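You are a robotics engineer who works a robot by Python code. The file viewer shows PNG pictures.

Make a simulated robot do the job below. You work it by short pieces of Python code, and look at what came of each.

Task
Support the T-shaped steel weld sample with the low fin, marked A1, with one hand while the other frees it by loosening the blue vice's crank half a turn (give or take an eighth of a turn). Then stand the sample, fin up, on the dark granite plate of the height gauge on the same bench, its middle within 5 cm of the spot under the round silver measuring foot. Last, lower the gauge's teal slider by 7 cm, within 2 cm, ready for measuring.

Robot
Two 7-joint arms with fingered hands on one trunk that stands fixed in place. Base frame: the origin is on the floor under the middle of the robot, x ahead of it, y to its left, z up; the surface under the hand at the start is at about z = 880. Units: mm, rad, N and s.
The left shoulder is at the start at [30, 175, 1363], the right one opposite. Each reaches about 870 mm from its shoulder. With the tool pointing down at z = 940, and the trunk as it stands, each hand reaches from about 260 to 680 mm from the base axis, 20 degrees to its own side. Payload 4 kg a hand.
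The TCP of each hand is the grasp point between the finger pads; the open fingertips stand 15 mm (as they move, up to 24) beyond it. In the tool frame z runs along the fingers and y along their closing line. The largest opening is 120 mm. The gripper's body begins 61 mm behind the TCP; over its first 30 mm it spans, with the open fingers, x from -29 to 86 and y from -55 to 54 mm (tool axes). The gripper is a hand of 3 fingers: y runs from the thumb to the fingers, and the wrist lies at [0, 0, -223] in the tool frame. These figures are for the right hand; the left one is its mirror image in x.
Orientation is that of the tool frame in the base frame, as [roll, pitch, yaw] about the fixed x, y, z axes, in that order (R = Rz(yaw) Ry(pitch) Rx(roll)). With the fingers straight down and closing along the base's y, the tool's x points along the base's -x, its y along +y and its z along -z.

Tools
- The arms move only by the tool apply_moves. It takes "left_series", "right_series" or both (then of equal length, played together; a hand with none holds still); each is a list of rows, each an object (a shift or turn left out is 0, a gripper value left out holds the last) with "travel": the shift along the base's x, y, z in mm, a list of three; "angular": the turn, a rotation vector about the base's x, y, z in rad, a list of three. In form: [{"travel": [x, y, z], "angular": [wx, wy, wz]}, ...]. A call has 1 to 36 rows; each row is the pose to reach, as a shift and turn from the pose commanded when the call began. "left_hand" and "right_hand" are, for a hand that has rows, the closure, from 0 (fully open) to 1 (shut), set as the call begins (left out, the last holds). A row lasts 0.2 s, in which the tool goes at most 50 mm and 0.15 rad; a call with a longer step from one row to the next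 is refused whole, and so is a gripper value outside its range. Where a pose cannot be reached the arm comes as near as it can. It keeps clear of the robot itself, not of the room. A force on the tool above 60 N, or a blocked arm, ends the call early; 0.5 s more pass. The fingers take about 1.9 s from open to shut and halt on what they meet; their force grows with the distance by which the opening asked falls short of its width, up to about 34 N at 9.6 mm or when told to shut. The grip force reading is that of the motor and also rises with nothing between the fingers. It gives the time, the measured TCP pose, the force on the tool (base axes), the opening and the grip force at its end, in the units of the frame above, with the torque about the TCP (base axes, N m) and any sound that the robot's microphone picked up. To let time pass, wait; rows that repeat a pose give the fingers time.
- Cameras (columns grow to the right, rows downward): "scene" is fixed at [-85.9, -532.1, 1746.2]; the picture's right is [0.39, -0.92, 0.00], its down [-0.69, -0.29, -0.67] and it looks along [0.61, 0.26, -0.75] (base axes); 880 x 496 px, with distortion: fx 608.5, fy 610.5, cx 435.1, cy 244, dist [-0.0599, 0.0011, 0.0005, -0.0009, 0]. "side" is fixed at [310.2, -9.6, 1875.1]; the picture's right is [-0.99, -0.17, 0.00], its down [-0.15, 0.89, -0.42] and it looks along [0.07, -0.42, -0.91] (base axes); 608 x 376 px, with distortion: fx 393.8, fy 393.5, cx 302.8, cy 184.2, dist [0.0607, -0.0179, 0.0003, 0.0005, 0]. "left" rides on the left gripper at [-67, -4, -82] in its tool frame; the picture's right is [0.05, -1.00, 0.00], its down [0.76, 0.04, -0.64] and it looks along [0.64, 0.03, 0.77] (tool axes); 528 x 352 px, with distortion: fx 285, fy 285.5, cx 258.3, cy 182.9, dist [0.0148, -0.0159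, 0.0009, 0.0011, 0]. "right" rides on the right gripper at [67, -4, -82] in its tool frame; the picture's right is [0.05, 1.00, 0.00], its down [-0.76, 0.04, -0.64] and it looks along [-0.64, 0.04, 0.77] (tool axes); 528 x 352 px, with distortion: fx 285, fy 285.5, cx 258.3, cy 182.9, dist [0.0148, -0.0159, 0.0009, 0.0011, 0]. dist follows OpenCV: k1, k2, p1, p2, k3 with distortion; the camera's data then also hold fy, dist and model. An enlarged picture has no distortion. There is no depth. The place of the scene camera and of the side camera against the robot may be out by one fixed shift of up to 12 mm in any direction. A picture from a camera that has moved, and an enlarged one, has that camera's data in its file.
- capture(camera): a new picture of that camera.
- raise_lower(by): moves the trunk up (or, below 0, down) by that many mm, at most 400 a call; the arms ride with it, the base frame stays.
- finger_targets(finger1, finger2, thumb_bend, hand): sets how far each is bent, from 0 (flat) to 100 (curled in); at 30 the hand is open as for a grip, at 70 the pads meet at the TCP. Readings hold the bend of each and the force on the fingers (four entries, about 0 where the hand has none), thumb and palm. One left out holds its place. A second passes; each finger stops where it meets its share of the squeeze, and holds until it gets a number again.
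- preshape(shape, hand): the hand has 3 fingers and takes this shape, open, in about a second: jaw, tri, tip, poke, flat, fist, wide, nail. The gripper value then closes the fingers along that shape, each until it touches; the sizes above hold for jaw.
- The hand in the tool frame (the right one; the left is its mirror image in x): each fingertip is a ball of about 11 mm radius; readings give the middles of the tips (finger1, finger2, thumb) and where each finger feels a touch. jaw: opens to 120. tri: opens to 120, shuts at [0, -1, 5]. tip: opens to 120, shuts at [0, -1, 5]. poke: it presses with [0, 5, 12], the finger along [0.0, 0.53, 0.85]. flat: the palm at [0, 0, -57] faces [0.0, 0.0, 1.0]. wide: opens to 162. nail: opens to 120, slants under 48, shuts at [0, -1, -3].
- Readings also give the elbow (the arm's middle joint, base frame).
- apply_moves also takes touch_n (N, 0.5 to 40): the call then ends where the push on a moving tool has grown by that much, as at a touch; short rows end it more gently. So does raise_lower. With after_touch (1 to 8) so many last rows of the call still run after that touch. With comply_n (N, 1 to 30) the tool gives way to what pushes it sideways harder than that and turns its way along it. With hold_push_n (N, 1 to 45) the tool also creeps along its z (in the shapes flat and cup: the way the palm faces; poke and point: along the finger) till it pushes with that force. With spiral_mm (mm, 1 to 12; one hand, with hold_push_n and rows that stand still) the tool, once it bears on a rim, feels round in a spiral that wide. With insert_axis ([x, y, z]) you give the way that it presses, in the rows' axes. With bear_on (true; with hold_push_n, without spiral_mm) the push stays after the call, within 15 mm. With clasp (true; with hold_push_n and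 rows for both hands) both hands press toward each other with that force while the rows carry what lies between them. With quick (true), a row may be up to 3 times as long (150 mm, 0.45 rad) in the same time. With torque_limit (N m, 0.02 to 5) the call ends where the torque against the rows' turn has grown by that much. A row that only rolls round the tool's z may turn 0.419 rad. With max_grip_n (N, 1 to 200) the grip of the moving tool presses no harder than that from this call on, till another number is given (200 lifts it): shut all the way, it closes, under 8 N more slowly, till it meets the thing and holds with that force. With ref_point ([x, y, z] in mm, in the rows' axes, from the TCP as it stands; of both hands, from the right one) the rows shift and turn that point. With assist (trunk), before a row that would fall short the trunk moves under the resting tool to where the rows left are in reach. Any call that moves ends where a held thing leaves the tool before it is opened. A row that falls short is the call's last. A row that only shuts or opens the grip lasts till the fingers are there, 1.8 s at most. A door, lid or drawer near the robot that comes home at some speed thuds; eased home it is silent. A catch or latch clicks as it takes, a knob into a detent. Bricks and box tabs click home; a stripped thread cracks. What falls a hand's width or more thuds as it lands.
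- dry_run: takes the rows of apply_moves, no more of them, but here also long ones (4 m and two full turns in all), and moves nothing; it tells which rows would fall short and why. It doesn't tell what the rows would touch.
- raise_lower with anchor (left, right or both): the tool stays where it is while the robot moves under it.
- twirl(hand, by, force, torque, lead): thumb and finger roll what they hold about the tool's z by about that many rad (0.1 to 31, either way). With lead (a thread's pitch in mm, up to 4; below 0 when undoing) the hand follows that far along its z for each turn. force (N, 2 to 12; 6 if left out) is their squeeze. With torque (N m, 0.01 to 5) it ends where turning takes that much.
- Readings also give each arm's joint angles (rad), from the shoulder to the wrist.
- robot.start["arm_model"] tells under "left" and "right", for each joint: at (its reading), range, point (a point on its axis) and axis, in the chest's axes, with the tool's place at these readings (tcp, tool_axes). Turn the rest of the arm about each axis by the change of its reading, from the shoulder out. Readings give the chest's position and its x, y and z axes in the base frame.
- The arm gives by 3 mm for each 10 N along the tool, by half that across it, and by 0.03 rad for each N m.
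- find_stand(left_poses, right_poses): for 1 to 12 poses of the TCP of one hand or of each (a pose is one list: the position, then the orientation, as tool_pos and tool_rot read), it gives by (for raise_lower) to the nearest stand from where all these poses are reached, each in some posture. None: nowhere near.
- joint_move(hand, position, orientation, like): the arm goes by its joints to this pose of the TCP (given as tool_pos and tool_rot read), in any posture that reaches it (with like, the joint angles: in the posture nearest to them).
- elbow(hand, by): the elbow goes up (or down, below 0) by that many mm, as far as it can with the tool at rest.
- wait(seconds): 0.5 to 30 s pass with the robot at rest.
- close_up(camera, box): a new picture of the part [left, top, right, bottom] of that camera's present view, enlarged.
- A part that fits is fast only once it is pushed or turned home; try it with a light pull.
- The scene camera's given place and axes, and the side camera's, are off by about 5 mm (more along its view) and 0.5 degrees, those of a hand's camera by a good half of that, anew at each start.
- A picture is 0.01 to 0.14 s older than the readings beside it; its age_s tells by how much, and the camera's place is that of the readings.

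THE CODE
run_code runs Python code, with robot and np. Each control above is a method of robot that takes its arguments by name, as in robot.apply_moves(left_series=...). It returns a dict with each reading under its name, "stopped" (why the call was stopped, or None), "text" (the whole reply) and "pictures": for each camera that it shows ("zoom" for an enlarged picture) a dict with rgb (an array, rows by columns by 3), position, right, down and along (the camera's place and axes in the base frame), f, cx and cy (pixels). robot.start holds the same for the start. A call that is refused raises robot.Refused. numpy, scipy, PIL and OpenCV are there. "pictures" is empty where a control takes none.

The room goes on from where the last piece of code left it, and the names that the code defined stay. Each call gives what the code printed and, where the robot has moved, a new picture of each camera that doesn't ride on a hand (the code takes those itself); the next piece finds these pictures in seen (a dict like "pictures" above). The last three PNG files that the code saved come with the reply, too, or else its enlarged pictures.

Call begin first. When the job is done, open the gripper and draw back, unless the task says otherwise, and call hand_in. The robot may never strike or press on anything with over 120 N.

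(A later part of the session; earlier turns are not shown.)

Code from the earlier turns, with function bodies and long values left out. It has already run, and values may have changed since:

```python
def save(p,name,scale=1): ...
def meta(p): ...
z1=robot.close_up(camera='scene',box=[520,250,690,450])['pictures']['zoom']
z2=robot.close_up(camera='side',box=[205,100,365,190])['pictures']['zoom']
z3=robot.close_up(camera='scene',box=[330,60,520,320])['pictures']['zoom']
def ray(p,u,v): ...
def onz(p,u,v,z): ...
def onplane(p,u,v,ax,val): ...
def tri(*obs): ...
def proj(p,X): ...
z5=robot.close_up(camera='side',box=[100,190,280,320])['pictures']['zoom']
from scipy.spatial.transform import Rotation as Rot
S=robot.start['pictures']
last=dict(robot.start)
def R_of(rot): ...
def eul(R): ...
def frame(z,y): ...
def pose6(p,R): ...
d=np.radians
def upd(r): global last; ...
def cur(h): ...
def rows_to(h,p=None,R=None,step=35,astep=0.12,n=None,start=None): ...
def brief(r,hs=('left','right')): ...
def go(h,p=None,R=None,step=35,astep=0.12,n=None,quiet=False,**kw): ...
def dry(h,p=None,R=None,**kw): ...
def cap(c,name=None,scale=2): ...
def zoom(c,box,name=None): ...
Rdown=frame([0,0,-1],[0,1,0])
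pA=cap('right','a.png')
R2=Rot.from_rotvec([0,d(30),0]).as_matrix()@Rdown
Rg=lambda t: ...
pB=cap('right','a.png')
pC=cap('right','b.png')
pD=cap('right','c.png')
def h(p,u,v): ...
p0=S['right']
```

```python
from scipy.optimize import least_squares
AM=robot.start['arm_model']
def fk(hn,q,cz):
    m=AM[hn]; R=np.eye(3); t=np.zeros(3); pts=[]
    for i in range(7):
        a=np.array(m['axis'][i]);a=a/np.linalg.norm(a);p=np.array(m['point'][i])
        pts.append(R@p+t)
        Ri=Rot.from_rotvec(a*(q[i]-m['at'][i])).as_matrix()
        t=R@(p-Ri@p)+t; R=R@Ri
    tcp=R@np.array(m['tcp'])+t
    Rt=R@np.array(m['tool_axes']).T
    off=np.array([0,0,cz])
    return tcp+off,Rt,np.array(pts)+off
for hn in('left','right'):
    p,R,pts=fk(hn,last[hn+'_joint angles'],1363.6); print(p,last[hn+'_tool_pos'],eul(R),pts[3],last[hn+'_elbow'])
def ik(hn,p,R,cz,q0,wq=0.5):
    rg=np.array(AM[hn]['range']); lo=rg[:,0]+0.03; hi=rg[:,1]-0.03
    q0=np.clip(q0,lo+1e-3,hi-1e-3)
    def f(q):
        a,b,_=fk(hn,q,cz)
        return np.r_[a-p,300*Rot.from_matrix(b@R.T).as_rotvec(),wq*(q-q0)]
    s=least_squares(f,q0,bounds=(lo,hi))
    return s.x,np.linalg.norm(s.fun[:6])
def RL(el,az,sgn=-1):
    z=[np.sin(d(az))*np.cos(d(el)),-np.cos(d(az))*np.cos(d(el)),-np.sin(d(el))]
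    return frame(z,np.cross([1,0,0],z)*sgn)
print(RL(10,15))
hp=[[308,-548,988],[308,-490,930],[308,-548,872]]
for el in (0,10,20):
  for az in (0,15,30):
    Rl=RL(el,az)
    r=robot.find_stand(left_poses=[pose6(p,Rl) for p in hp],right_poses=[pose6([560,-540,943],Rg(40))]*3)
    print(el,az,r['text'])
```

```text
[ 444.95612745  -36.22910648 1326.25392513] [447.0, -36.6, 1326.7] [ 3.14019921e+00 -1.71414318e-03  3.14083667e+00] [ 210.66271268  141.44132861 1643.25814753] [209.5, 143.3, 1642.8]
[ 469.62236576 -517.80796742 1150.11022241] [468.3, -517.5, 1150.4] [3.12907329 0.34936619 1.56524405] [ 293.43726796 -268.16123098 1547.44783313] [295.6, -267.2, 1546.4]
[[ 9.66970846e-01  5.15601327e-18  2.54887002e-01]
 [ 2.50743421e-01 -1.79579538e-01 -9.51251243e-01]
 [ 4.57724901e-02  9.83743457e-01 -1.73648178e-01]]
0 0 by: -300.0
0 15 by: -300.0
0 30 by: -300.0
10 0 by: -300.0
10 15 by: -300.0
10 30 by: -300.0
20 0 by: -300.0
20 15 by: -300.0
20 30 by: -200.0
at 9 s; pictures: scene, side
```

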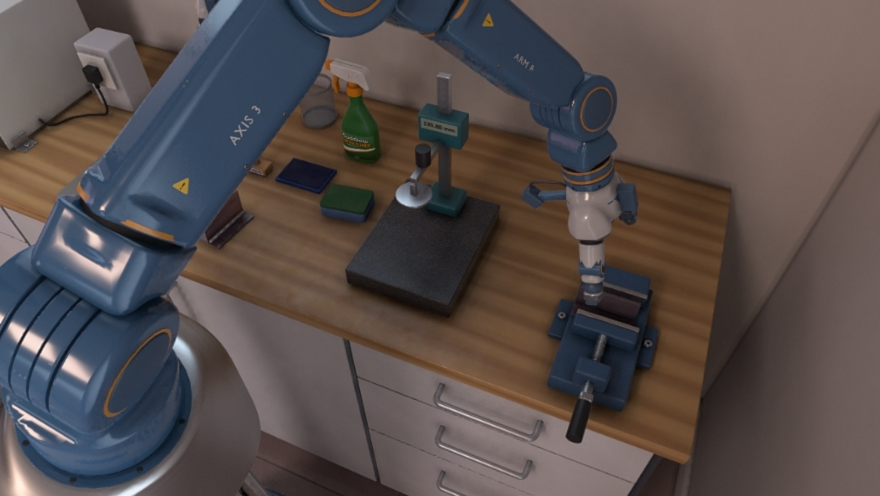

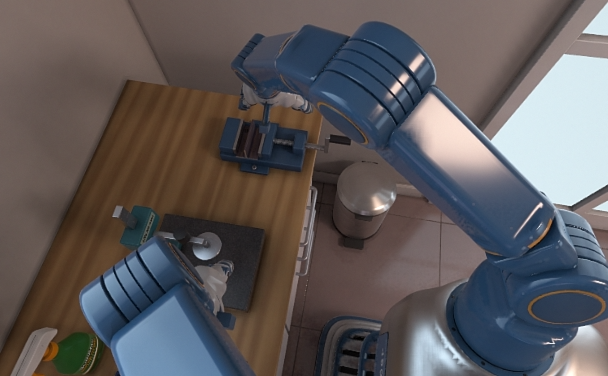

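```python
np.set_printoptions(precision=2,suppress=True,linewidth=160)
def segd(a,b,c,e):
    s=np.linspace(0,1,25)[:,None]
    A=a+(b-a)*s;B=c+(e-c)*s
    return np.min(np.linalg.norm(A[:,None]-B[None],axis=2))
def chain(hn,q,cz):
    p,R,pts=fk(hn,q,cz); return [pts[1],pts[3],pts[5],p]
def armdist(ql,qr,cz):
    a=chain('left',ql,cz);b=chain('right',qr,cz)
    return min(segd(a[i],a[i+1],b[j],b[j+1]) for i in range(3) for j in range(3))
for by in (-230,-280,-330):
    cz=1363.6+by
    qr,e=ik('right',[560,-540,943],Rg(38),cz,np.array(last['right_joint angles']))
    print('by',by,'right',qr,round(e,1),chain('right',qr,cz)[1:3])
    for el,az in((0,10),(10,10),(15,20)):
      for sgn in(-1,1):
        ql=np.array(last['left_joint angles'])
        ql=np.array([-1.2,1.2,0,0.8,0,0,0.0])
        for p in hp:
            ql,e=ik('left',p,RL(el,az,sgn),cz,ql)
            print('   ',el,az,sgn,ql,round(e,1),np.round(chain('left',ql,cz)[1]),np.round(chain('left',ql,cz)[2]),round(armdist(ql,qr,cz)))
```

```text
by -230 right [-0.07  1.14 -1.03  1.14 -0.07  0.71 -0.27] 0.0 [array([ 341.48, -224.1 , 1244.84]), array([ 559.88, -402.93, 1118.39])]
    0 10 -1 [-1.04  1.59  0.02  1.15 -0.43 -0.84  0.09] 0.0 [ 196. -109. 1193.] [ 269. -329.  988.] 65
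    0 10 -1 [-0.98  1.61 -0.01  1.34 -0.45 -1.06  0.03] 0.0 [ 215. -100. 1182.] [ 269. -271.  930.] 95
    0 10 -1 [-1.01  1.93 -0.    0.81 -0.47 -0.86  0.13] 0.0 [ 188. -115. 1080.] [ 269. -329.  872.] 130
    0 10 1 [-0.43  2.03  1.22  1.15 -0.63 -0.35  1.96] 0.0 [ 281.  -24. 1038.] [ 269. -329.  988.] 198
    0 10 1 [-0.24  2.03  1.03  1.34 -0.82 -0.47  2.13] 0.0 [ 304.   25. 1014.] [ 269. -271.  930.] 250
    0 10 1 [-0.69  2.03  0.66  0.81 -0.97 -0.63  2.89] 0.0 [ 236.  -71. 1040.] [ 269. -329.  872.] 202
    10 10 -1 [-1.03  1.51  0.07  1.18 -0.46 -0.61  0.05] 0.0 [ 201. -100. 1219.] [ 270. -332. 1027.] 51
    10 10 -1 [-0.96  1.52  0.03  1.4  -0.46 -0.84 -0.02] 0.0 [ 220.  -89. 1211.] [ 270. -274.  969.] 86
    10 10 -1 [-1.    1.81  0.05  0.93 -0.5  -0.67  0.06] 0.0 [ 198. -114. 1118.] [ 270. -332.  911.] 110
    10 10 1 [-0.43  2.03  1.35  1.18  0.16 -0.36  1.1 ] 0.0 [ 283.  -23. 1042.] [ 270. -332. 1027.] 177
    10 10 1 [-0.22  2.03  1.14  1.4  -0.17 -0.41  1.43] 0.0 [ 307.   29. 1016.] [ 270. -274.  969.] 227
    10 10 1 [-0.57  2.03  0.92  0.93 -0.76 -0.35  2.38] 0.0 [ 257.  -51. 1039.] [ 270. -332.  911.] 213
    15 20 -1 [-1.21  1.47 -0.09  1.22 -0.04 -0.53 -0.1 ] 0.0 [ 151. -119. 1238.] [ 234. -346. 1046.] 13
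    15 20 -1 [-1.16  1.48 -0.1   1.45 -0.09 -0.78 -0.09] 0.0 [ 167. -113. 1234.] [ 234. -288.  988.] 43
    15 20 -1 [-1.17  1.76 -0.09  1.   -0.05 -0.61 -0.11] 0.0 [ 157. -134. 1141.] [ 234. -346.  930.] 67
    15 20 1 [-0.56  1.86  1.13  1.21  0.18 -0.61  1.39] 0.0 [ 280.  -44. 1098.] [ 235. -346. 1046.] 135
    15 20 1 [-0.34  1.94  1.07  1.45 -0.03 -0.69  1.45] 0.0 [ 306.    6. 1051.] [ 234. -288.  988.] 195
    15 20 1 [-0.6   2.03  0.99  1.   -0.18 -0.52  1.77] 0.0 [ 251.  -59. 1043.] [ 234. -346.  930.] 197
by -280 right [-0.11  1.06 -1.04  1.14 -0.1   0.78 -0.31] 0.0 [array([ 330.07, -224.16, 1222.78]), array([ 559.88, -402.93, 1118.39])]
    0 10 -1 [-1.04  1.47  0.05  1.22 -0.43 -0.79  0.08] 0.0 [ 197.  -98. 1181.] [ 269. -329.  988.] 57
    0 10 -1 [-0.98  1.48  0.02  1.44 -0.45 -1.02  0.02] 0.0 [ 217.  -88. 1174.] [ 269. -271.  930.] 91
    0 10 -1 [-1.01  1.77  0.03  1.   -0.46 -0.87  0.08] 0.0 [ 198. -114. 1083.] [ 269. -329.  872.] 109
    0 10 1 [-0.42  2.03  1.38  1.22 -0.25 -0.34  1.49] 0.0 [285. -20. 992.] [ 269. -329.  988.] 189
    0 10 1 [-0.2   2.03  1.17  1.44 -0.52 -0.42  1.75] 0.0 [309.  34. 965.] [ 269. -271.  930.] 236
    0 10 1 [-0.52  2.03  0.98  1.   -0.97 -0.47  2.52] 0.0 [266. -42. 987.] [ 269. -329.  872.] 230
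    10 10 -1 [-1.02  1.4   0.12  1.23 -0.46 -0.54  0.03] 0.0 [ 202.  -86. 1202.] [ 270. -332. 1027.] 44
    10 10 -1 [-0.95  1.39  0.08  1.48 -0.45 -0.77 -0.04] 0.0 [ 221.  -74. 1199.] [ 270. -274.  969.] 82
    10 10 -1 [-0.99  1.67  0.09  1.07 -0.48 -0.65  0.02] 0.0 [ 206. -108. 1114.] [ 270. -332.  911.] 97
    10 10 1 [-0.46  1.89  1.29  1.23  0.27 -0.4   1.16] 0.0 [ 295.  -24. 1037.] [ 270. -332. 1027.] 153
    10 10 1 [-0.22  2.    1.26  1.48  0.09 -0.46  1.15] 0.0 [313.  32. 977.] [ 270. -274.  969.] 208
    10 10 1 [-0.48  2.03  1.13  1.07 -0.35 -0.31  1.76] 0.0 [274. -33. 988.] [ 270. -332.  911.] 222
    15 20 -1 [-1.22  1.37 -0.09  1.25 -0.04 -0.46 -0.1 ] 0.0 [ 147. -107. 1221.] [ 234. -346. 1046.] 4
    15 20 -1 [-1.17  1.36 -0.1   1.51 -0.09 -0.71 -0.09] 0.0 [ 162. -100. 1222.] [ 234. -288.  988.] 36
    15 20 -1 [-1.19  1.63 -0.09  1.12 -0.04 -0.59 -0.11] 0.0 [ 156. -130. 1137.] [ 234. -346.  930.] 50
    15 20 1 [-0.59  1.72  1.08  1.25  0.33 -0.61  1.4 ] 0.0 [ 282.  -44. 1094.] [ 235. -346. 1046.] 109
    15 20 1 [-0.38  1.79  1.05  1.51  0.1  -0.72  1.48] 0.0 [ 315.    4. 1050.] [ 234. -288.  988.] 166
    15 20 1 [-0.56  1.98  1.09  1.12 -0.01 -0.56  1.53] 0.0 [ 267.  -49. 1010.] [ 234. -346.  930.] 193
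by -330 right [-0.13  0.98 -1.05  1.1  -0.12  0.87 -0.35] 0.0 [array([ 318.07, -226.19, 1195.6 ]), array([ 559.88, -402.93, 1118.39])]
    0 10 -1 [-1.04  1.37  0.09  1.26 -0.44 -0.72  0.08] 0.0 [ 197.  -84. 1163.] [ 269. -329.  988.] 50
    0 10 -1 [-0.97  1.36  0.05  1.5  -0.45 -0.95  0.01] 0.0 [ 216.  -72. 1161.] [ 269. -271.  930.] 88
    0 10 -1 [-1.01  1.63  0.07  1.12 -0.45 -0.84  0.05] 0.0 [ 203. -108. 1078.] [ 269. -329.  872.] 98
    0 10 1 [-0.43  2.03  1.52  1.26  0.08 -0.38  1.09] 0.0 [286. -22. 949.] [ 269. -329.  988.] 173
    0 10 1 [-0.2   2.03  1.31  1.5  -0.2  -0.43  1.38] 0.0 [311.  36. 919.] [ 269. -271.  930.] 214
    0 10 1 [-0.45  2.03  1.17  1.12 -0.74 -0.37  2.11] 0.0 [279. -27. 937.] [ 269. -329.  872.] 232
    10 10 -1 [-1.    1.31  0.17  1.25 -0.46 -0.45  0.01] 0.0 [ 203.  -72. 1179.] [ 270. -332. 1027.] 38
    10 10 -1 [-0.94  1.28  0.13  1.52 -0.45 -0.69 -0.06] 0.0 [ 221.  -56. 1182.] [ 270. -274.  969.] 79
    10 10 -1 [-0.98  1.55  0.14  1.16 -0.47 -0.6  -0.02] 0.0 [ 211.  -97. 1103.] [ 270. -332.  911.] 89
    10 10 1 [-0.51  1.74  1.23  1.25  0.4  -0.41  1.2 ] 0.0 [ 298.  -24. 1035.] [ 270. -332. 1027.] 127
    10 10 1 [-0.27  1.85  1.24  1.52  0.19 -0.5   1.21] 0.0 [326.  30. 975.] [ 270. -274.  969.] 179
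    10 10 1 [-0.44  2.03  1.3   1.16  0.06 -0.34  1.23] 0.0 [282. -24. 941.] [ 270. -332.  911.] 216
    15 20 -1 [-1.23  1.28 -0.1   1.26 -0.04 -0.37 -0.1 ] 0.0 [ 141.  -94. 1199.] [ 234. -346. 1046.] 10
    15 20 -1 [-1.18  1.24 -0.09  1.55 -0.09 -0.64 -0.09] 0.0 [ 156.  -83. 1205.] [ 234. -288.  988.] 31
    15 20 -1 [-1.2   1.51 -0.09  1.2  -0.04 -0.55 -0.1 ] 0.0 [ 152. -122. 1127.] [ 234. -346.  930.] 37
    15 20 1 [-0.64  1.58  1.03  1.26  0.48 -0.59  1.41] 0.0 [ 277.  -43. 1091.] [ 235. -346. 1046.] 82
    15 20 1 [-0.43  1.64  1.03  1.55  0.23 -0.72  1.51] 0.0 [ 316.    4. 1051.] [ 234. -288.  988.] 136
    15 20 1 [-0.58  1.83  1.04  1.2   0.13 -0.59  1.54] 0.0 [ 277.  -49. 1005.] [ 234. -346.  930.] 167
at 9 s; pictures: none, as the robot has not moved
```

```python
def Rz(a): return Rot.from_rotvec([0,0,d(a)]).as_matrix()
def Rx(a): return Rot.from_rotvec([d(a),0,0]).as_matrix()
def Ry(a): return Rot.from_rotvec([0,d(a),0]).as_matrix()
r=go('left',[420,-50,1290],Rz(-100)@Rdown)
dry('left',[390,-90,1230],Rz(-202)@Rdown)
r=go('left',[390,-90,1230],Rz(-202)@Rdown)
pE=cap('left','a.png')
zE=zoom('left',[150,90,390,290],'b.png')
```

```text
t 12.7 stopped: None
  left pos [418.2, -50.4, 1290.1] rot [3.14, 0.001, 1.395] F [0.4, -1.1, -0.1] T [0.0, -0.02, -0.01] open 119.9 grip 0.0
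    q [-0.405, 0.634, 0.258, 1.719, -0.497, 1.08, 0.754] elbow [233.2, 167.4, 1627.8]
   left joints allow a turn about the tool's z of: [4.189, -3.491] | chest position: [-0.8, 0.0, 1364.0]
every row is in reach
left fingertips at the last pose, as now bent (base frame): [[350.0, -150.0, 1225.0], [378.0, -161.0, 1225.0], [417.0, -23.0, 1227.0]]
t 16.0 stopped: None
  left pos [390.3, -90.0, 1230.4] rot [-3.139, 0.004, -0.385] F [0.7, 0.4, -0.4] T [0.03, -0.04, 0.01] open 119.9 grip 0.1
    q [-0.225, 0.831, 0.595, 1.791, -0.817, 1.066, -0.677] elbow [284.1, 169.4, 1579.8]
   left joints allow a turn about the tool's z of: [2.618, -5.061] | chest position: [-0.8, -0.1, 1363.7]
at 16 s; pictures: scene, side, a.png, b.png
```

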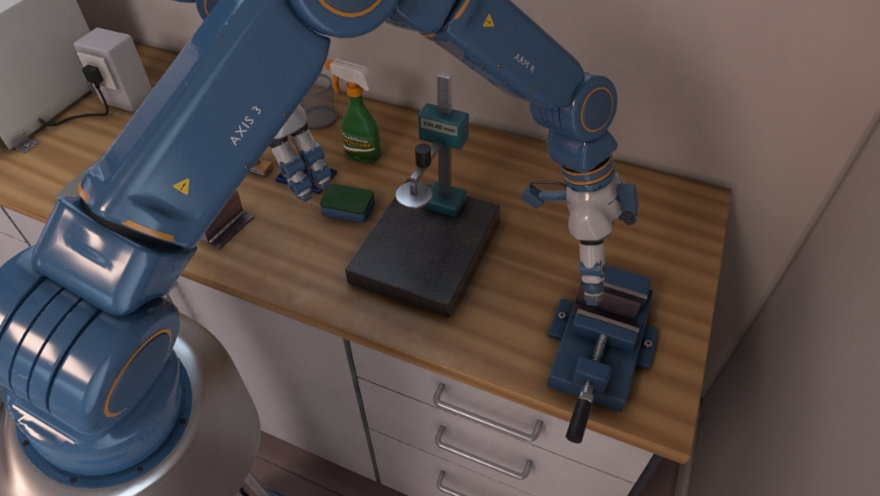

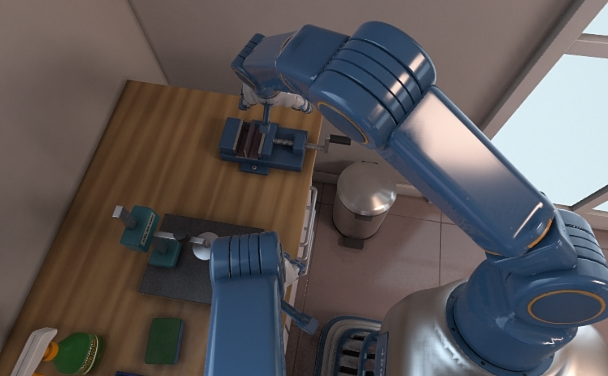

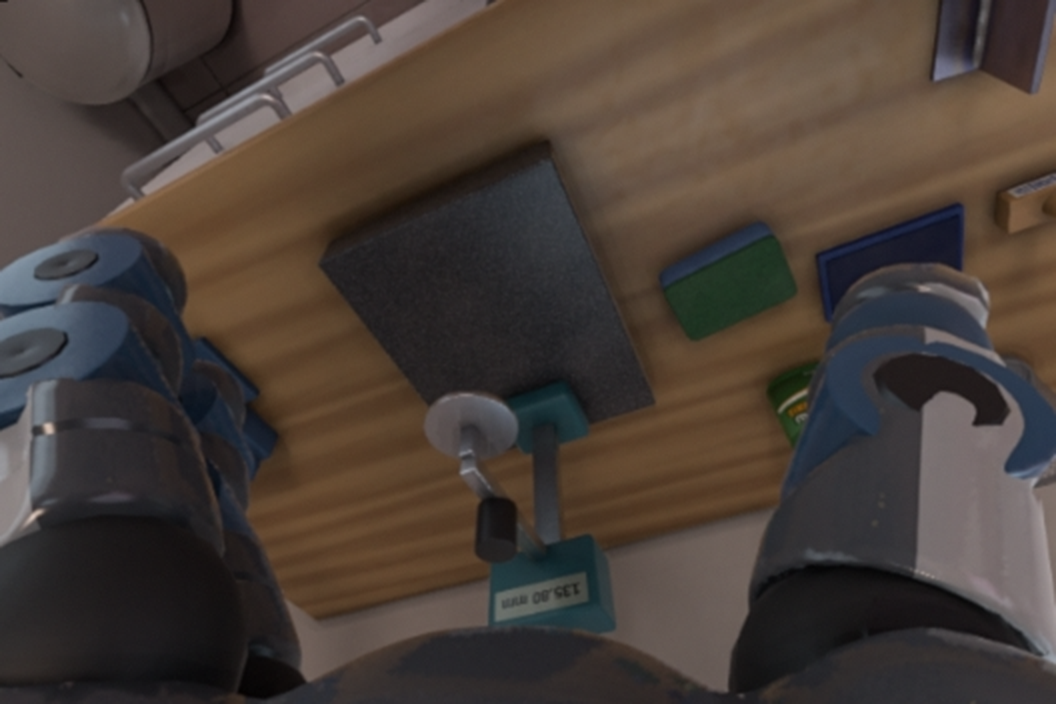

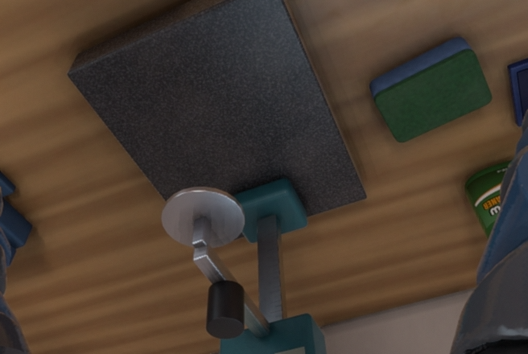

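```python
print('bottle',onz(S['scene'],362,155,880))
r=go('left',[480,-10,1160],Rz(-235)@Rdown)
pF=cap('left','a.png')
r=go('left',[380,-130,1130],Rz(-195)@Rdown@Rot.from_rotvec([0,d(20),0]).as_matrix())
pG=cap('left','b.png')
```

```text
bottle [805.16  23.53 880.  ]
t 17.5 stopped: None
  left pos [480.4, -10.3, 1159.0] rot [3.136, -0.005, -0.956] F [0.3, 0.7, 0.2] T [0.01, 0.02, 0.0] open 119.9 grip 0.1
    q [0.045, 0.983, 0.613, 1.66, -1.002, 1.049, -1.442] elbow [325.7, 223.4, 1516.1]
   left joints allow a turn about the tool's z of: [1.571, -5.934] | chest position: [-0.7, 0.2, 1363.8]
t 19.8 stopped: None
  left pos [378.3, -129.8, 1131.2] rot [-3.14, -0.346, -0.264] F [0.5, -0.9, 0.6] T [0.01, 0.0, 0.01] open 119.9 grip 0.1
    q [-0.457, 0.955, 0.351, 2.039, -1.529, 0.686, 0.222] elbow [286.4, 98.6, 1567.4]
   left joints allow a turn about the tool's z of: [3.142, -2.793] | chest position: [-1.0, -0.4, 1363.7]
at 20 s; pictures: scene, side, a.png, b.png
```

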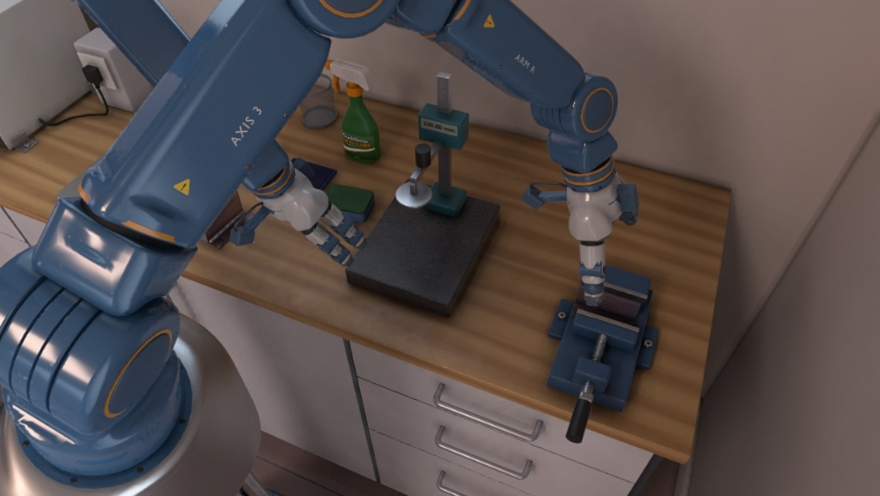

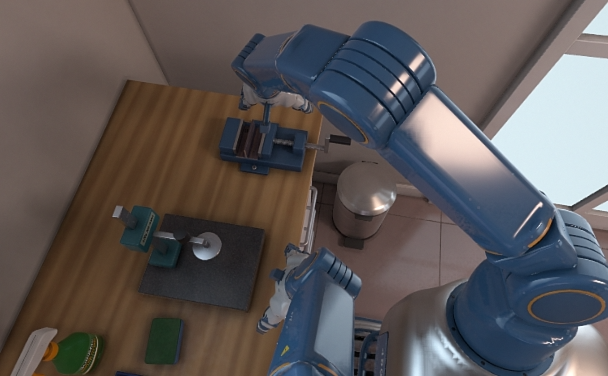

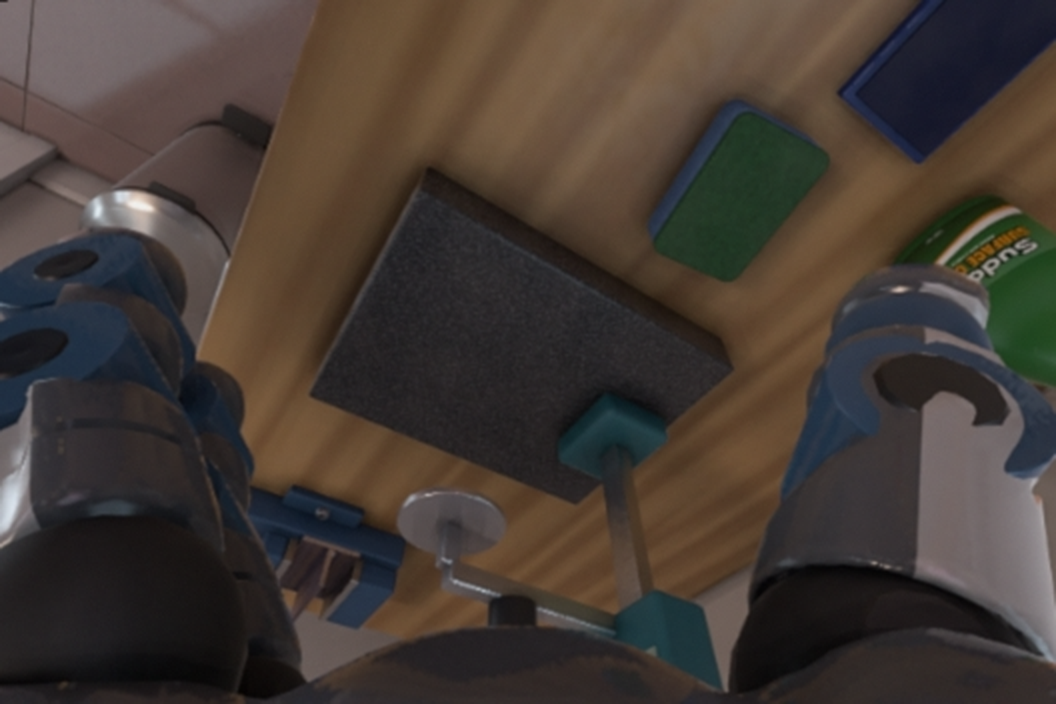

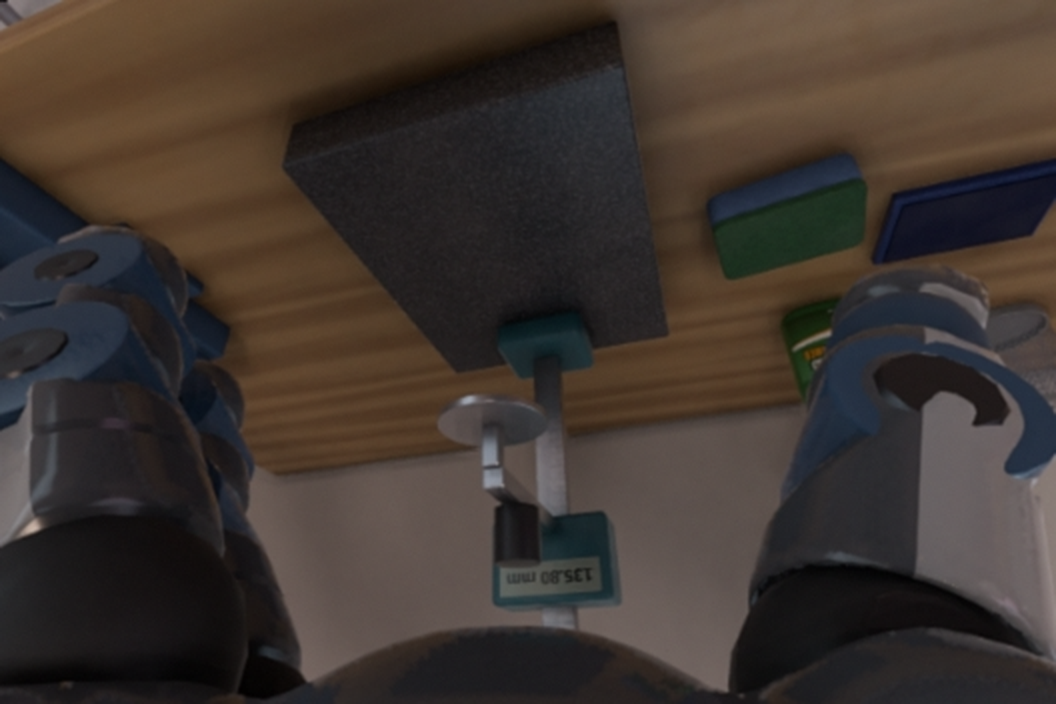

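```python
z6=zoom('side',[100,190,280,320],'a.png')
OBS={
'foot':[('L',)+h(pE,471,425),('L',)+h(pF,452,523),('L',)+h(pG,492,421),('C',z3,418,258),('D',z5,351,163)],
'knobtop':[('L',)+h(pE,496,549),('L',)+h(pG,517,563),('C',z3,436,170),('D',z5,277,130)],
'pl_n-y':[('L',)+h(pE,319,264),('L',)+h(pF,310,395),('L',)+h(pG,283,165),('C',z3,486,470),('D',z5,519,115)],
'pl_n+y':[('L',)+h(pE,551,158),('L',)+h(pF,418,187),('L',)+h(pG,623,63),('C',z3,289,400),('D',z5,470,350)],
'pl_f+y':[('L',)+h(pE,655,403),('L',)+h(pF,733,370),('L',)+h(pG,668,335)],
'pl_f-y':[('L',)+h(pF,577,504),('L',)+h(pG,457,372),('C',z3,583,280),('D',z5,230,69),('R',)+h(p0,662,351)],
'bolt+y':[('R',)+h(pA,638,299),('R',)+h(pB,630,516),('R',)+h(pC,603,452),('R',)+h(p0,520,180),('C',z1,329,159),('D',z2,185,273),('L',)+h(pF,322,514)],
'bolt-y':[('R',)+h(pA,413,288),('R',)+h(pB,396,508),('R',)+h(pC,425,442),('R',)+h(p0,371,172),('C',z1,545,230),('D',z2,227,104)],
'fin+y':[('R',)+h(pA,623,386),('R',)+h(pB,626,604),('R',)+h(pC,587,533),('R',)+h(p0,505,231),('C',z1,376,87),('D',z2,151,208)],
'fin-y':[('R',)+h(pA,454,381),('R',)+h(pB,437,601),('R',)+h(pC,457,528),('R',)+h(pD,711,84),('R',)+h(p0,396,225),('C',z1,526,131),('D',z2,181,92)],
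'mj-y':[('R',)+h(pA,442,313),('R',)+h(pB,426,520),('R',)+h(pC,448,479),('R',)+h(pD,627,76),('C',z1,521,197),('D',z2,234,102)],
'mj+y':[('R',)+h(pA,615,319),('R',)+h(pB,609,525),('R',)+h(pC,583,484),('C',z1,369,148),('D',z2,207,219)],
'fj-y':[('R',)+h(pA,446,401),('R',)+h(pB,423,639),('R',)+h(pD,769,80),('C',z1,541,116),('D',z2,141,89)],
'tc':[('R',)+h(pB,245,240),('R',)+h(pC,275,252),('R',)+h(pD,383,168),('C',S['scene'],690,456),('D',S['side'],323,108)],
'tcb':[('R',)+h(pA,355,608),('R',)+h(p0,340,463),('L',)+h(pE,317,619),('L',)+h(pG,275,474),('C',S['scene'],731,188),('D',S['side'],127,80)],
'hend':[('R',)+h(pC,547,209),('C',z1,361,463),('D',z2,555,174)],
'screwjaw':[('R',)+h(pA,532,266),('R',)+h(pB,520,468),('R',)+h(pC,517,450),('C',z1,430,213),('D',z2,259,173)],
}
def corr(p,c):
    B=np.column_stack([p['right'],p['down'],p['along']])
    Bn=B@Rot.from_rotvec(c[3:]).as_matrix()
    q=dict(p); q['position']=np.array(p['position'])+B@c[:3]; q['right'],q['down'],q['along']=Bn.T
    return q
def BA(OBS):
    names=list(OBS); X0=np.array([tri(*[o[1:] for o in OBS[n]])[0] for n in names])
    ids='LRCD'; sig={'L':(3,0.005),'R':(3,0.005),'C':(10,0.009),'D':(10,0.009)}
    def f(v):
        C={k:v[6*i:6*i+6] for i,k in enumerate(ids)}; X=v[24:].reshape(-1,3); res=[]
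        for n,x in zip(names,X):
            for k,p,u,w in OBS[n]:
                res+=list((proj(corr(p,C[k]),x)-[u,w])/p['f']/0.003)
        for k in ids: res+=list(C[k][:3]/sig[k][0])+list(C[k][3:]/sig[k][1])
        return np.array(res)
    s=least_squares(f,np.r_[np.zeros(24),X0.ravel()],loss='soft_l1',x_scale='jac')
    C={k:s.x[6*i:6*i+6] for i,k in enumerate(ids)}
    print('rms',np.sqrt(np.mean(s.fun**2)))
    for k in ids: print(k,C[k][:3],np.degrees(C[k][3:]))
    P=dict(zip(names,s.x[24:].reshape(-1,3)))
    for n in names: print(n,np.round(P[n],1))
    return C,P
CC,PP=BA(OBS)
```

```text
rms 0.5115984295311431
L [-0.75  2.04  0.91] [ 0.03  0.09 -0.1 ]
R [-3.36  5.12  2.58] [0.35 0.15 0.24]
C [-11.09  -0.46   2.43] [-0.12 -0.42  0.45]
D [-9.    2.41  4.54] [-0.21 -0.12  0.27]
foot [ 557.4 -200.8 1057.7]
knobtop [ 595.2 -199.9 1124.3]
pl_n-y [ 469.9 -299.2  916.8]
pl_n+y [ 468.4 -101.1  921. ]
pl_f+y [ 726.1 -102.1  919.9]
pl_f-y [ 728.4 -300.2  916.9]
bolt+y [ 538.5 -477.8  896.2]
bolt-y [ 538.6 -624.7  893.7]
fin+y [ 560.4 -492.9  958.9]
fin-y [ 561.  -592.3  958.1]
mj-y [ 524.3 -600.5  941.5]
mj+y [ 524.  -500.8  941.8]
fj-y [ 596.4 -601.   938.4]
tc [ 378.6 -718.   878.3]
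tcb [1000.7 -725.9  872.3]
hend [ 288.4 -549.8  988.7]
screwjaw [ 495.5 -550.7  935.3]
at 20 s; pictures: a.png
```

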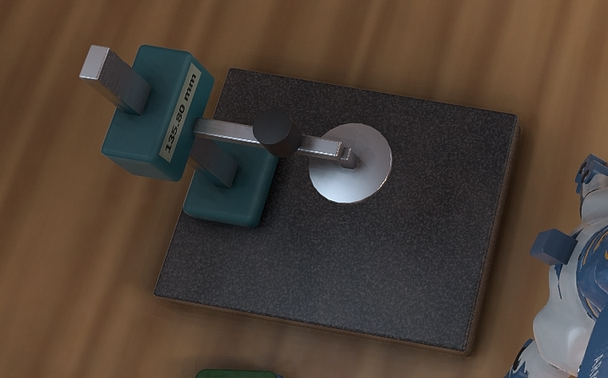

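```python
def cR(p): return corr(p,CC['R'])
def cL(p): return corr(p,CC['L'])
def cC(p): return corr(p,CC['C'])
def cD(p): return corr(p,CC['D'])
r=go('left',[350,-120,1220],Rz(-180)@Rdown)
dry('left',[310,-300,1240],RL(15,10))
dry('right',[520,-500,1200],Rg(35))
```

```text
t 21.7 stopped: None
  left pos [351.3, -119.4, 1219.0] rot [-3.137, -0.002, 0.004] F [-0.2, 0.3, -0.3] T [-0.01, -0.01, 0.02] open 119.9 grip 0.1
    q [-0.316, 0.848, 0.588, 1.854, -0.827, 1.016, -0.157] elbow [281.1, 146.1, 1581.8]
   left joints allow a turn about the tool's z of: [3.142, -4.363] | chest position: [-0.7, -0.2, 1363.7]
every row is in reach
left fingertips at the last pose, as now bent (base frame): [[296.0, -326.0, 1307.0], [326.0, -321.0, 1308.0], [311.0, -284.0, 1170.0]]
every row is in reach
right fingertips at the last pose, as now bent (base frame): [[588.0, -490.0, 1189.0], [588.0, -514.0, 1207.0], [446.0, -501.0, 1200.0]]
at 22 s; pictures: scene, side
```

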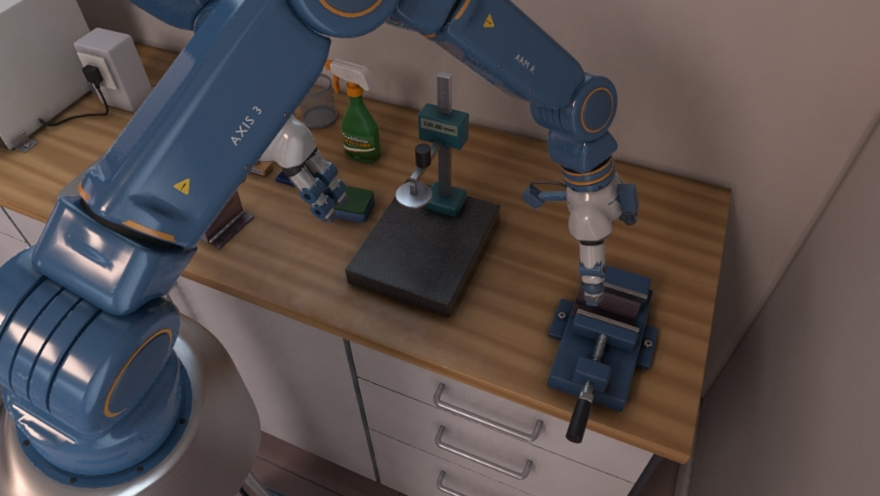

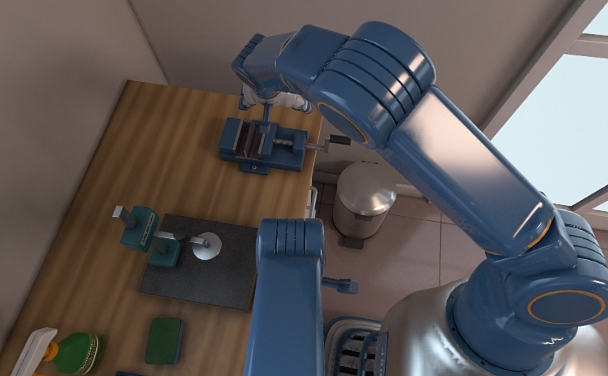

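```python
r=go('left',[330,-300,1240],RL(15,10))
print(armdist(last['left_joint angles'],last['right_joint angles'],1363.6))
```

```text
t 24.4 stopped: None
  left pos [330.6, -300.0, 1240.1] rot [1.835, -0.049, 0.163] F [-0.9, -0.1, 1.6] T [0.02, -0.03, -0.03] open 119.9 grip 0.1
    q [-0.689, 0.984, 0.023, 2.117, -0.67, -0.92, -0.11] elbow [259.9, 51.2, 1572.0]
   left joints allow a turn about the tool's z of: [3.142, -5.76] | chest position: [-0.5, -0.3, 1363.5]
214.42647783559872
at 24 s; pictures: scene, side
```

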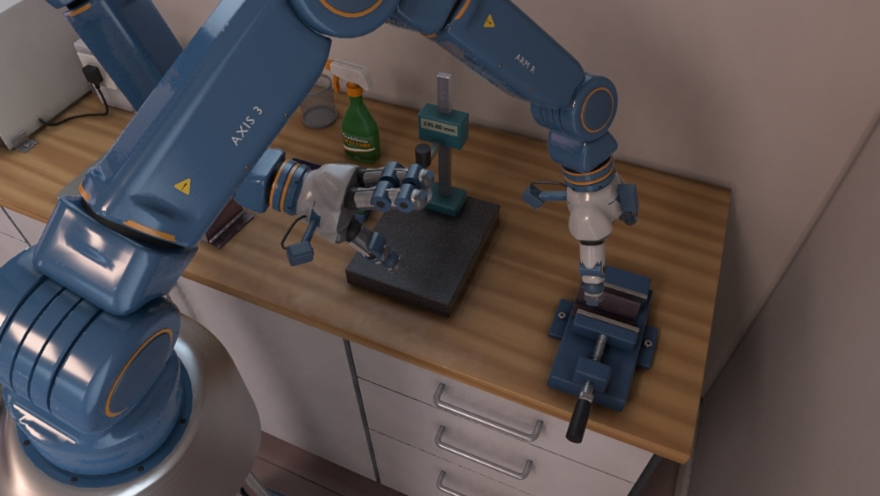

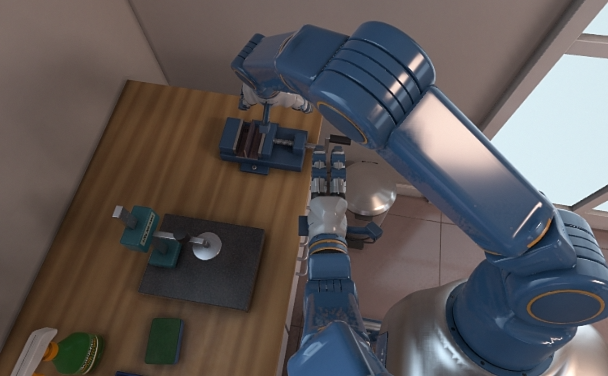

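```python
r=upd(robot.elbow(hand='left',by=-150)); brief(r,('left',))
r=go('right',[520,-500,1230],Rg(35))
r=upd(robot.raise_lower(by=-120)); brief(r)
r=upd(robot.raise_lower(by=-120,anchor='right')); brief(r)
print(armdist(last['left_joint angles'],last['right_joint angles'],last['chest position'][2]))
```

```text
t 26.2 stopped: None
  left pos [330.4, -300.5, 1239.6] rot [1.836, -0.047, 0.161] F [0.9, -0.6, -0.2] T [0.0, 0.01, 0.0] open 119.9 grip 0.1
    q [0.051, 1.323, 0.846, 2.112, -0.195, -0.531, -1.236] elbow [358.5, 186.2, 1427.2]
   chest position: [0.8, -0.7, 1365.3]
t 27.2 stopped: None
  right pos [518.7, -498.3, 1233.3] rot [-3.14, 0.61, 1.567] F [-0.1, 1.2, -0.1] T [-0.01, 0.01, -0.01] open 120.1 grip 0.1
    q [-0.284, 0.942, -1.091, 1.44, -0.113, 0.688, -0.29] elbow [305.6, -194.8, 1554.9]
   right joints allow a turn about the tool's z of: [4.014, -3.142] | chest position: [0.5, 1.4, 1365.2]
t 29.2 stopped: None
  left pos [329.8, -299.8, 1119.9] rot [1.834, -0.047, 0.161] F [0.3, 0.1, -0.3] T [-0.02, 0.01, 0.01] open 119.9 grip 0.0
    q [0.054, 1.319, 0.855, 2.114, -0.182, -0.527, -1.246] elbow [358.1, 187.8, 1303.9]
  right pos [519.0, -498.8, 1114.7] rot [-3.14, 0.61, 1.567] F [0.7, 0.1, 0.0] T [0.0, 0.03, 0.01] open 120.1 grip 0.1
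    q [-0.291, 0.942, -1.101, 1.438, -0.099, 0.695, -0.302] elbow [305.4, -190.7, 1432.1]
   chest position: [0.5, 0.1, 1243.2]
t 31.7 stopped: None
  left pos [330.7, -299.9, 999.9] rot [1.834, -0.047, 0.161] F [-0.6, -0.7, -0.1] T [0.0, 0.02, -0.01] open 119.9 grip 0.1
    q [0.052, 1.323, 0.853, 2.114, -0.183, -0.531, -1.246] elbow [356.6, 184.8, 1183.3]
  right pos [518.0, -500.1, 1113.6] rot [-3.14, 0.61, 1.567] F [-0.4, -0.2, 0.3] T [0.0, -0.02, 0.0] open 120.1 grip 0.0
    q [-0.372, 0.784, -1.162, 1.293, -0.154, 0.955, -0.391] elbow [270.9, -196.7, 1356.0]
   chest position: [0.6, 0.5, 1124.4]
247.04150385746686
at 32 s; pictures: scene, side
```

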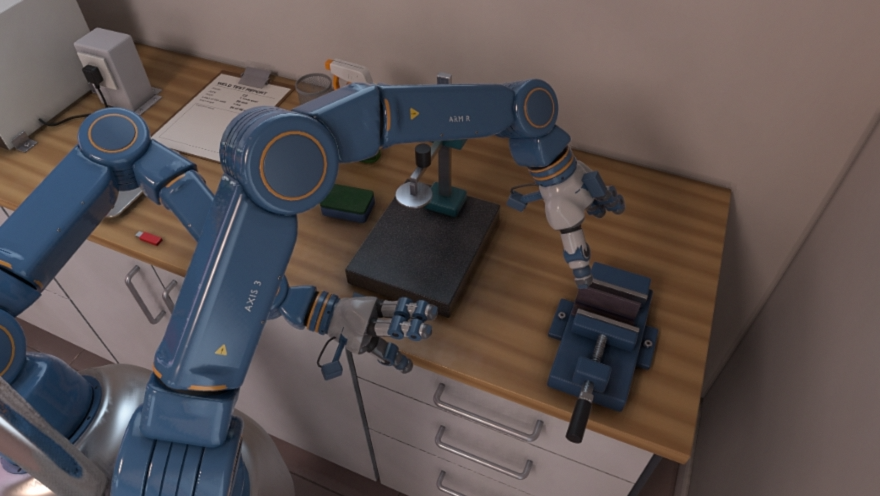

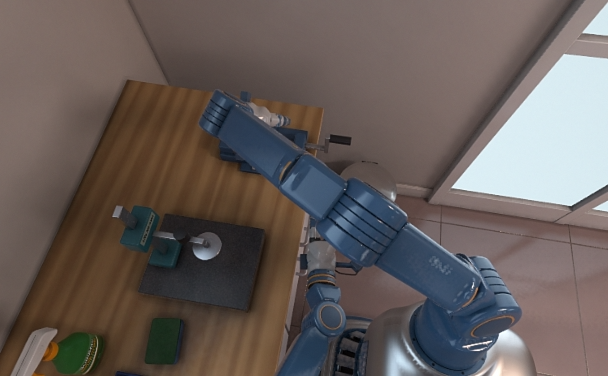

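```python
r=go('right',[560,-480,1030],Rg(38))
pH=cap('right','a.png')
pI=cap('left','b.png')
def hold(hn,c,n=1,**kw):
    r=upd(robot.apply_moves(**{hn+'_series':[{'travel':[0,0,0]}]*n,hn+'_hand':c},**kw))
    print(hn,'c',c,'open',r[hn+'_opening'],'grip',r[hn+'_finger_force'],'tips',r[hn+'_fingertips'],'bend',r[hn+'_bend'],'ff',r[hn+'_finger forces'],'F',r[hn+'_ft_force'],'T',r[hn+'_wrist_torque'],r['stopped'])
    return r
r=hold('right',0.8)
pJ=cap('right','c.png')
```

```text
t 32.9 stopped: None
  right pos [559.5, -479.5, 1028.0] rot [3.138, 0.664, 1.571] F [0.1, -0.6, 0.3] T [0.03, -0.03, 0.01] open 120.1 grip 0.1
    q [-0.305, 0.991, -1.103, 1.255, -0.126, 0.848, -0.253] elbow [313.8, -177.4, 1305.1]
   right joints allow a turn about the tool's z of: [3.84, -3.142] | chest position: [0.3, 0.6, 1124.4]
right c 0.8 open 22.7 grip 0.1 tips [[15.0, 21.3, 3.4], [-14.8, 21.1, 4.3], [-0.7, -21.9, 2.3]] bend [63.0, 63.0, 62.0] ff [0.0, 0.0, 0.0, 0.0, 0.0, 0.1] F [0.5, -0.5, -0.1] T [0.01, -0.03, -0.04] None
at 36 s; pictures: scene, side, a.png, b.png, c.png
```

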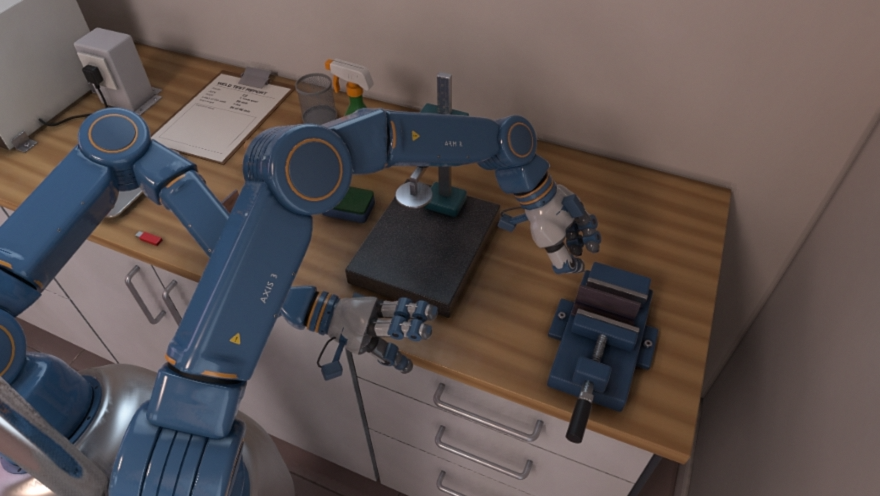

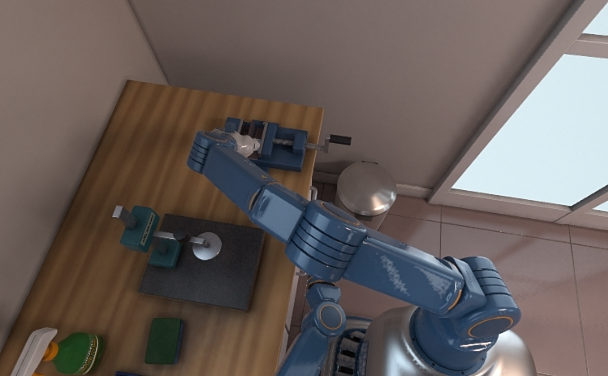

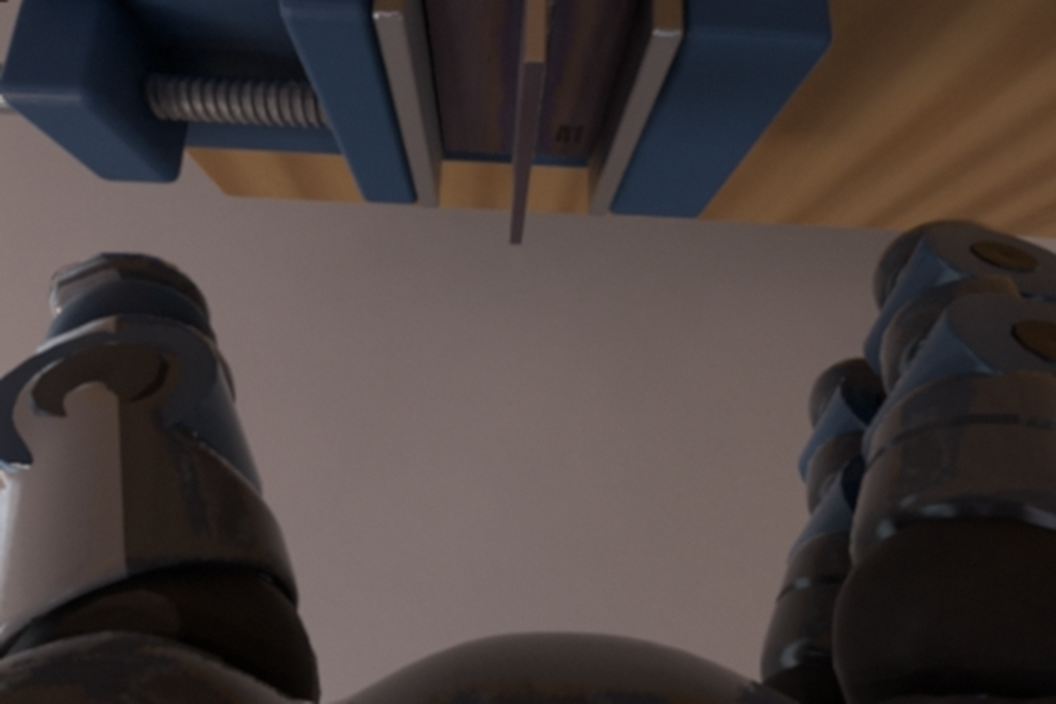

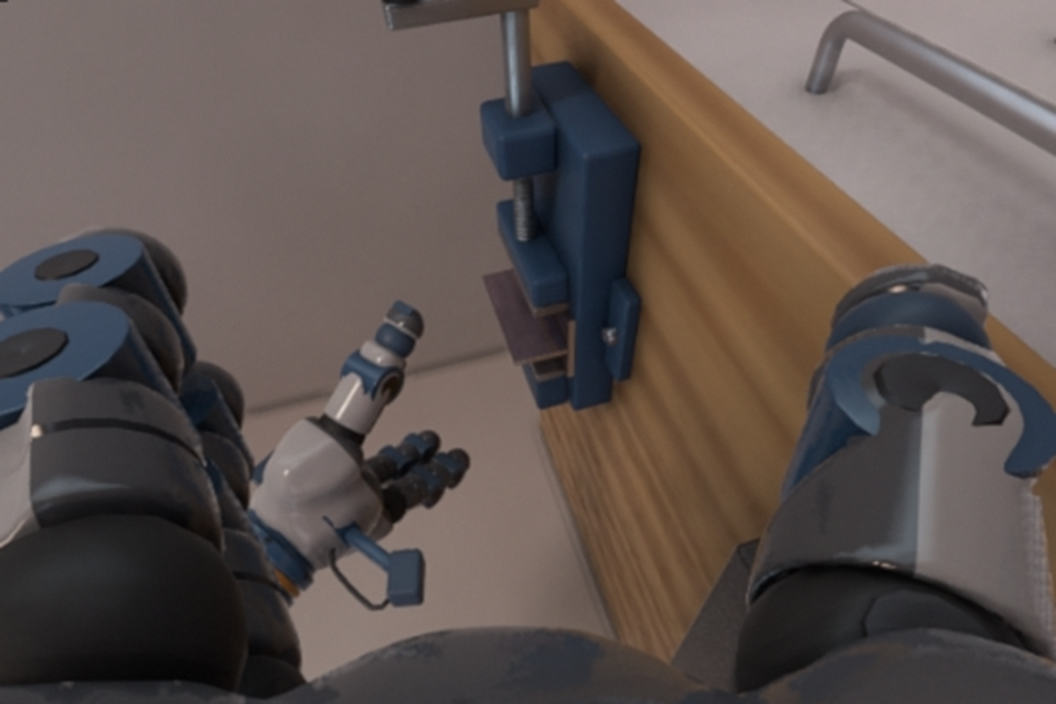

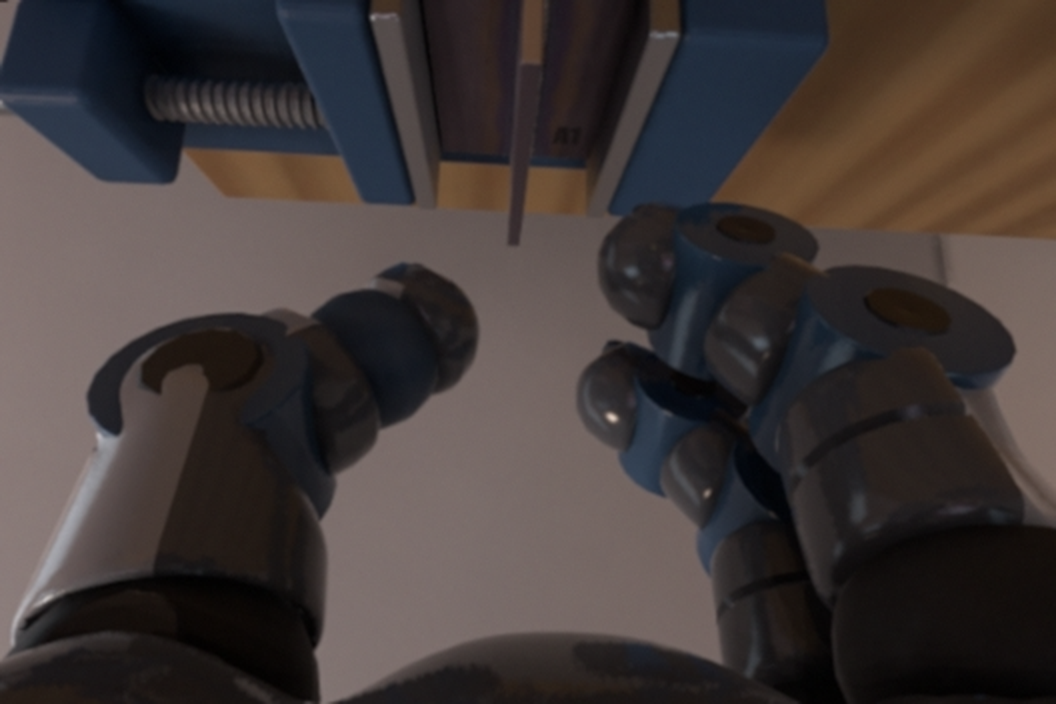

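```python
def toolpt(p,u,v,xval,hn='right'):
    o,dd=ray(p,u,v); P,R=cur(hn); o=R.T@(o-P); dd=R.T@dd
    return o+dd*(xval-o[0])/dd[0]
for nm,u,v,xv in (('tip f1',642,268,15),('dip',745,230,26),('pip',908,310,27),('tip f2',618,396,-15),('thumb tip',432,328,0),('thumb pin',203,360,13),('dip rim',818,248,26),('pip rim',1015,345,27)):
    print(nm,toolpt(*h(pJ,u,v),xv),toolpt(*h(cR(pJ),u,v),xv))
OBS['fin+y'].append(('R',)+h(pH,534,62)); OBS['fin-y'].append(('R',)+h(pH,516,243))
OBS['mj+y'].append(('R',)+h(pH,388,14)); OBS['mj-y'].append(('R',)+h(pH,426,205)); OBS['fj-y'].append(('R',)+h(pH,599,212))
OBS['fj+y']=[('R',)+h(pH,667,33),('C',z1,395,71),('D',z2,110,205),('R',)+h(pA,598,406)]
OBS['bolt+y'].append(('L',)+h(pI,610,335)); OBS['fin+y'].append(('L',)+h(pI,516,363)); OBS['fin-y'].append(('L',)+h(pI,483,276))
CC,PP=BA(OBS)
zz=zoom('left',[220,110,340,220],'a.png')
zz2=zoom('scene',[480,150,680,340],'b.png')
zz3=zoom('right',[50,10,200,90],'c.png')
```

```text
tip f1 [15.   23.89 14.93] [15.   18.55  4.6 ]
dip [26.   39.03 10.36] [26.   31.15 -2.  ]
pip [ 27.    54.19 -14.46] [ 27.   44.  -24.3]
tip f2 [-15.    23.76  11.11] [-15.    19.29   4.47]
thumb tip [  0.   -16.75  13.05] [  0.   -18.51   5.18]
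thumb pin [ 13.   -47.19 -15.  ] [ 13.   -45.93 -22.03]
dip rim [26.   49.7   4.91] [26.   40.45 -6.91]
pip rim [ 27.    64.75 -21.7 ] [ 27.    53.1  -30.73]
rms 0.568767752170965
L [-1.17  2.01  1.34] [ 0.01  0.09 -0.07]
R [-2.66  4.44  3.36] [0.29 0.09 0.15]
C [-10.9   -0.     3.57] [-0.11 -0.44  0.48]
D [-8.5   2.13  5.48] [-0.23 -0.13  0.32]
foot [ 557.1 -201.1 1057.8]
knobtop [ 594.8 -200.3 1124.3]
pl_n-y [ 469.7 -299.2  917.1]
pl_n+y [ 468.3 -101.5  921.4]
pl_f+y [ 725.7 -102.6  920.2]
pl_f-y [ 728.  -300.5  917.1]
bolt+y [ 538.2 -477.7  895.8]
bolt-y [ 538.4 -624.3  893.7]
fin+y [ 559.2 -492.9  959.5]
fin-y [ 559.7 -591.6  959.2]
mj-y [ 523.5 -599.9  941.3]
mj+y [ 523.4 -500.6  941.7]
fj-y [ 594.5 -600.1  939.8]
tc [ 378.6 -717.5  878.4]
tcb [ 999.5 -725.2  873.1]
hend [ 288.1 -549.5  988.8]
screwjaw [ 494.9 -550.3  935.4]
fj+y [ 592.9 -501.6  941.6]
at 36 s; pictures: a.png, b.png, c.png
```

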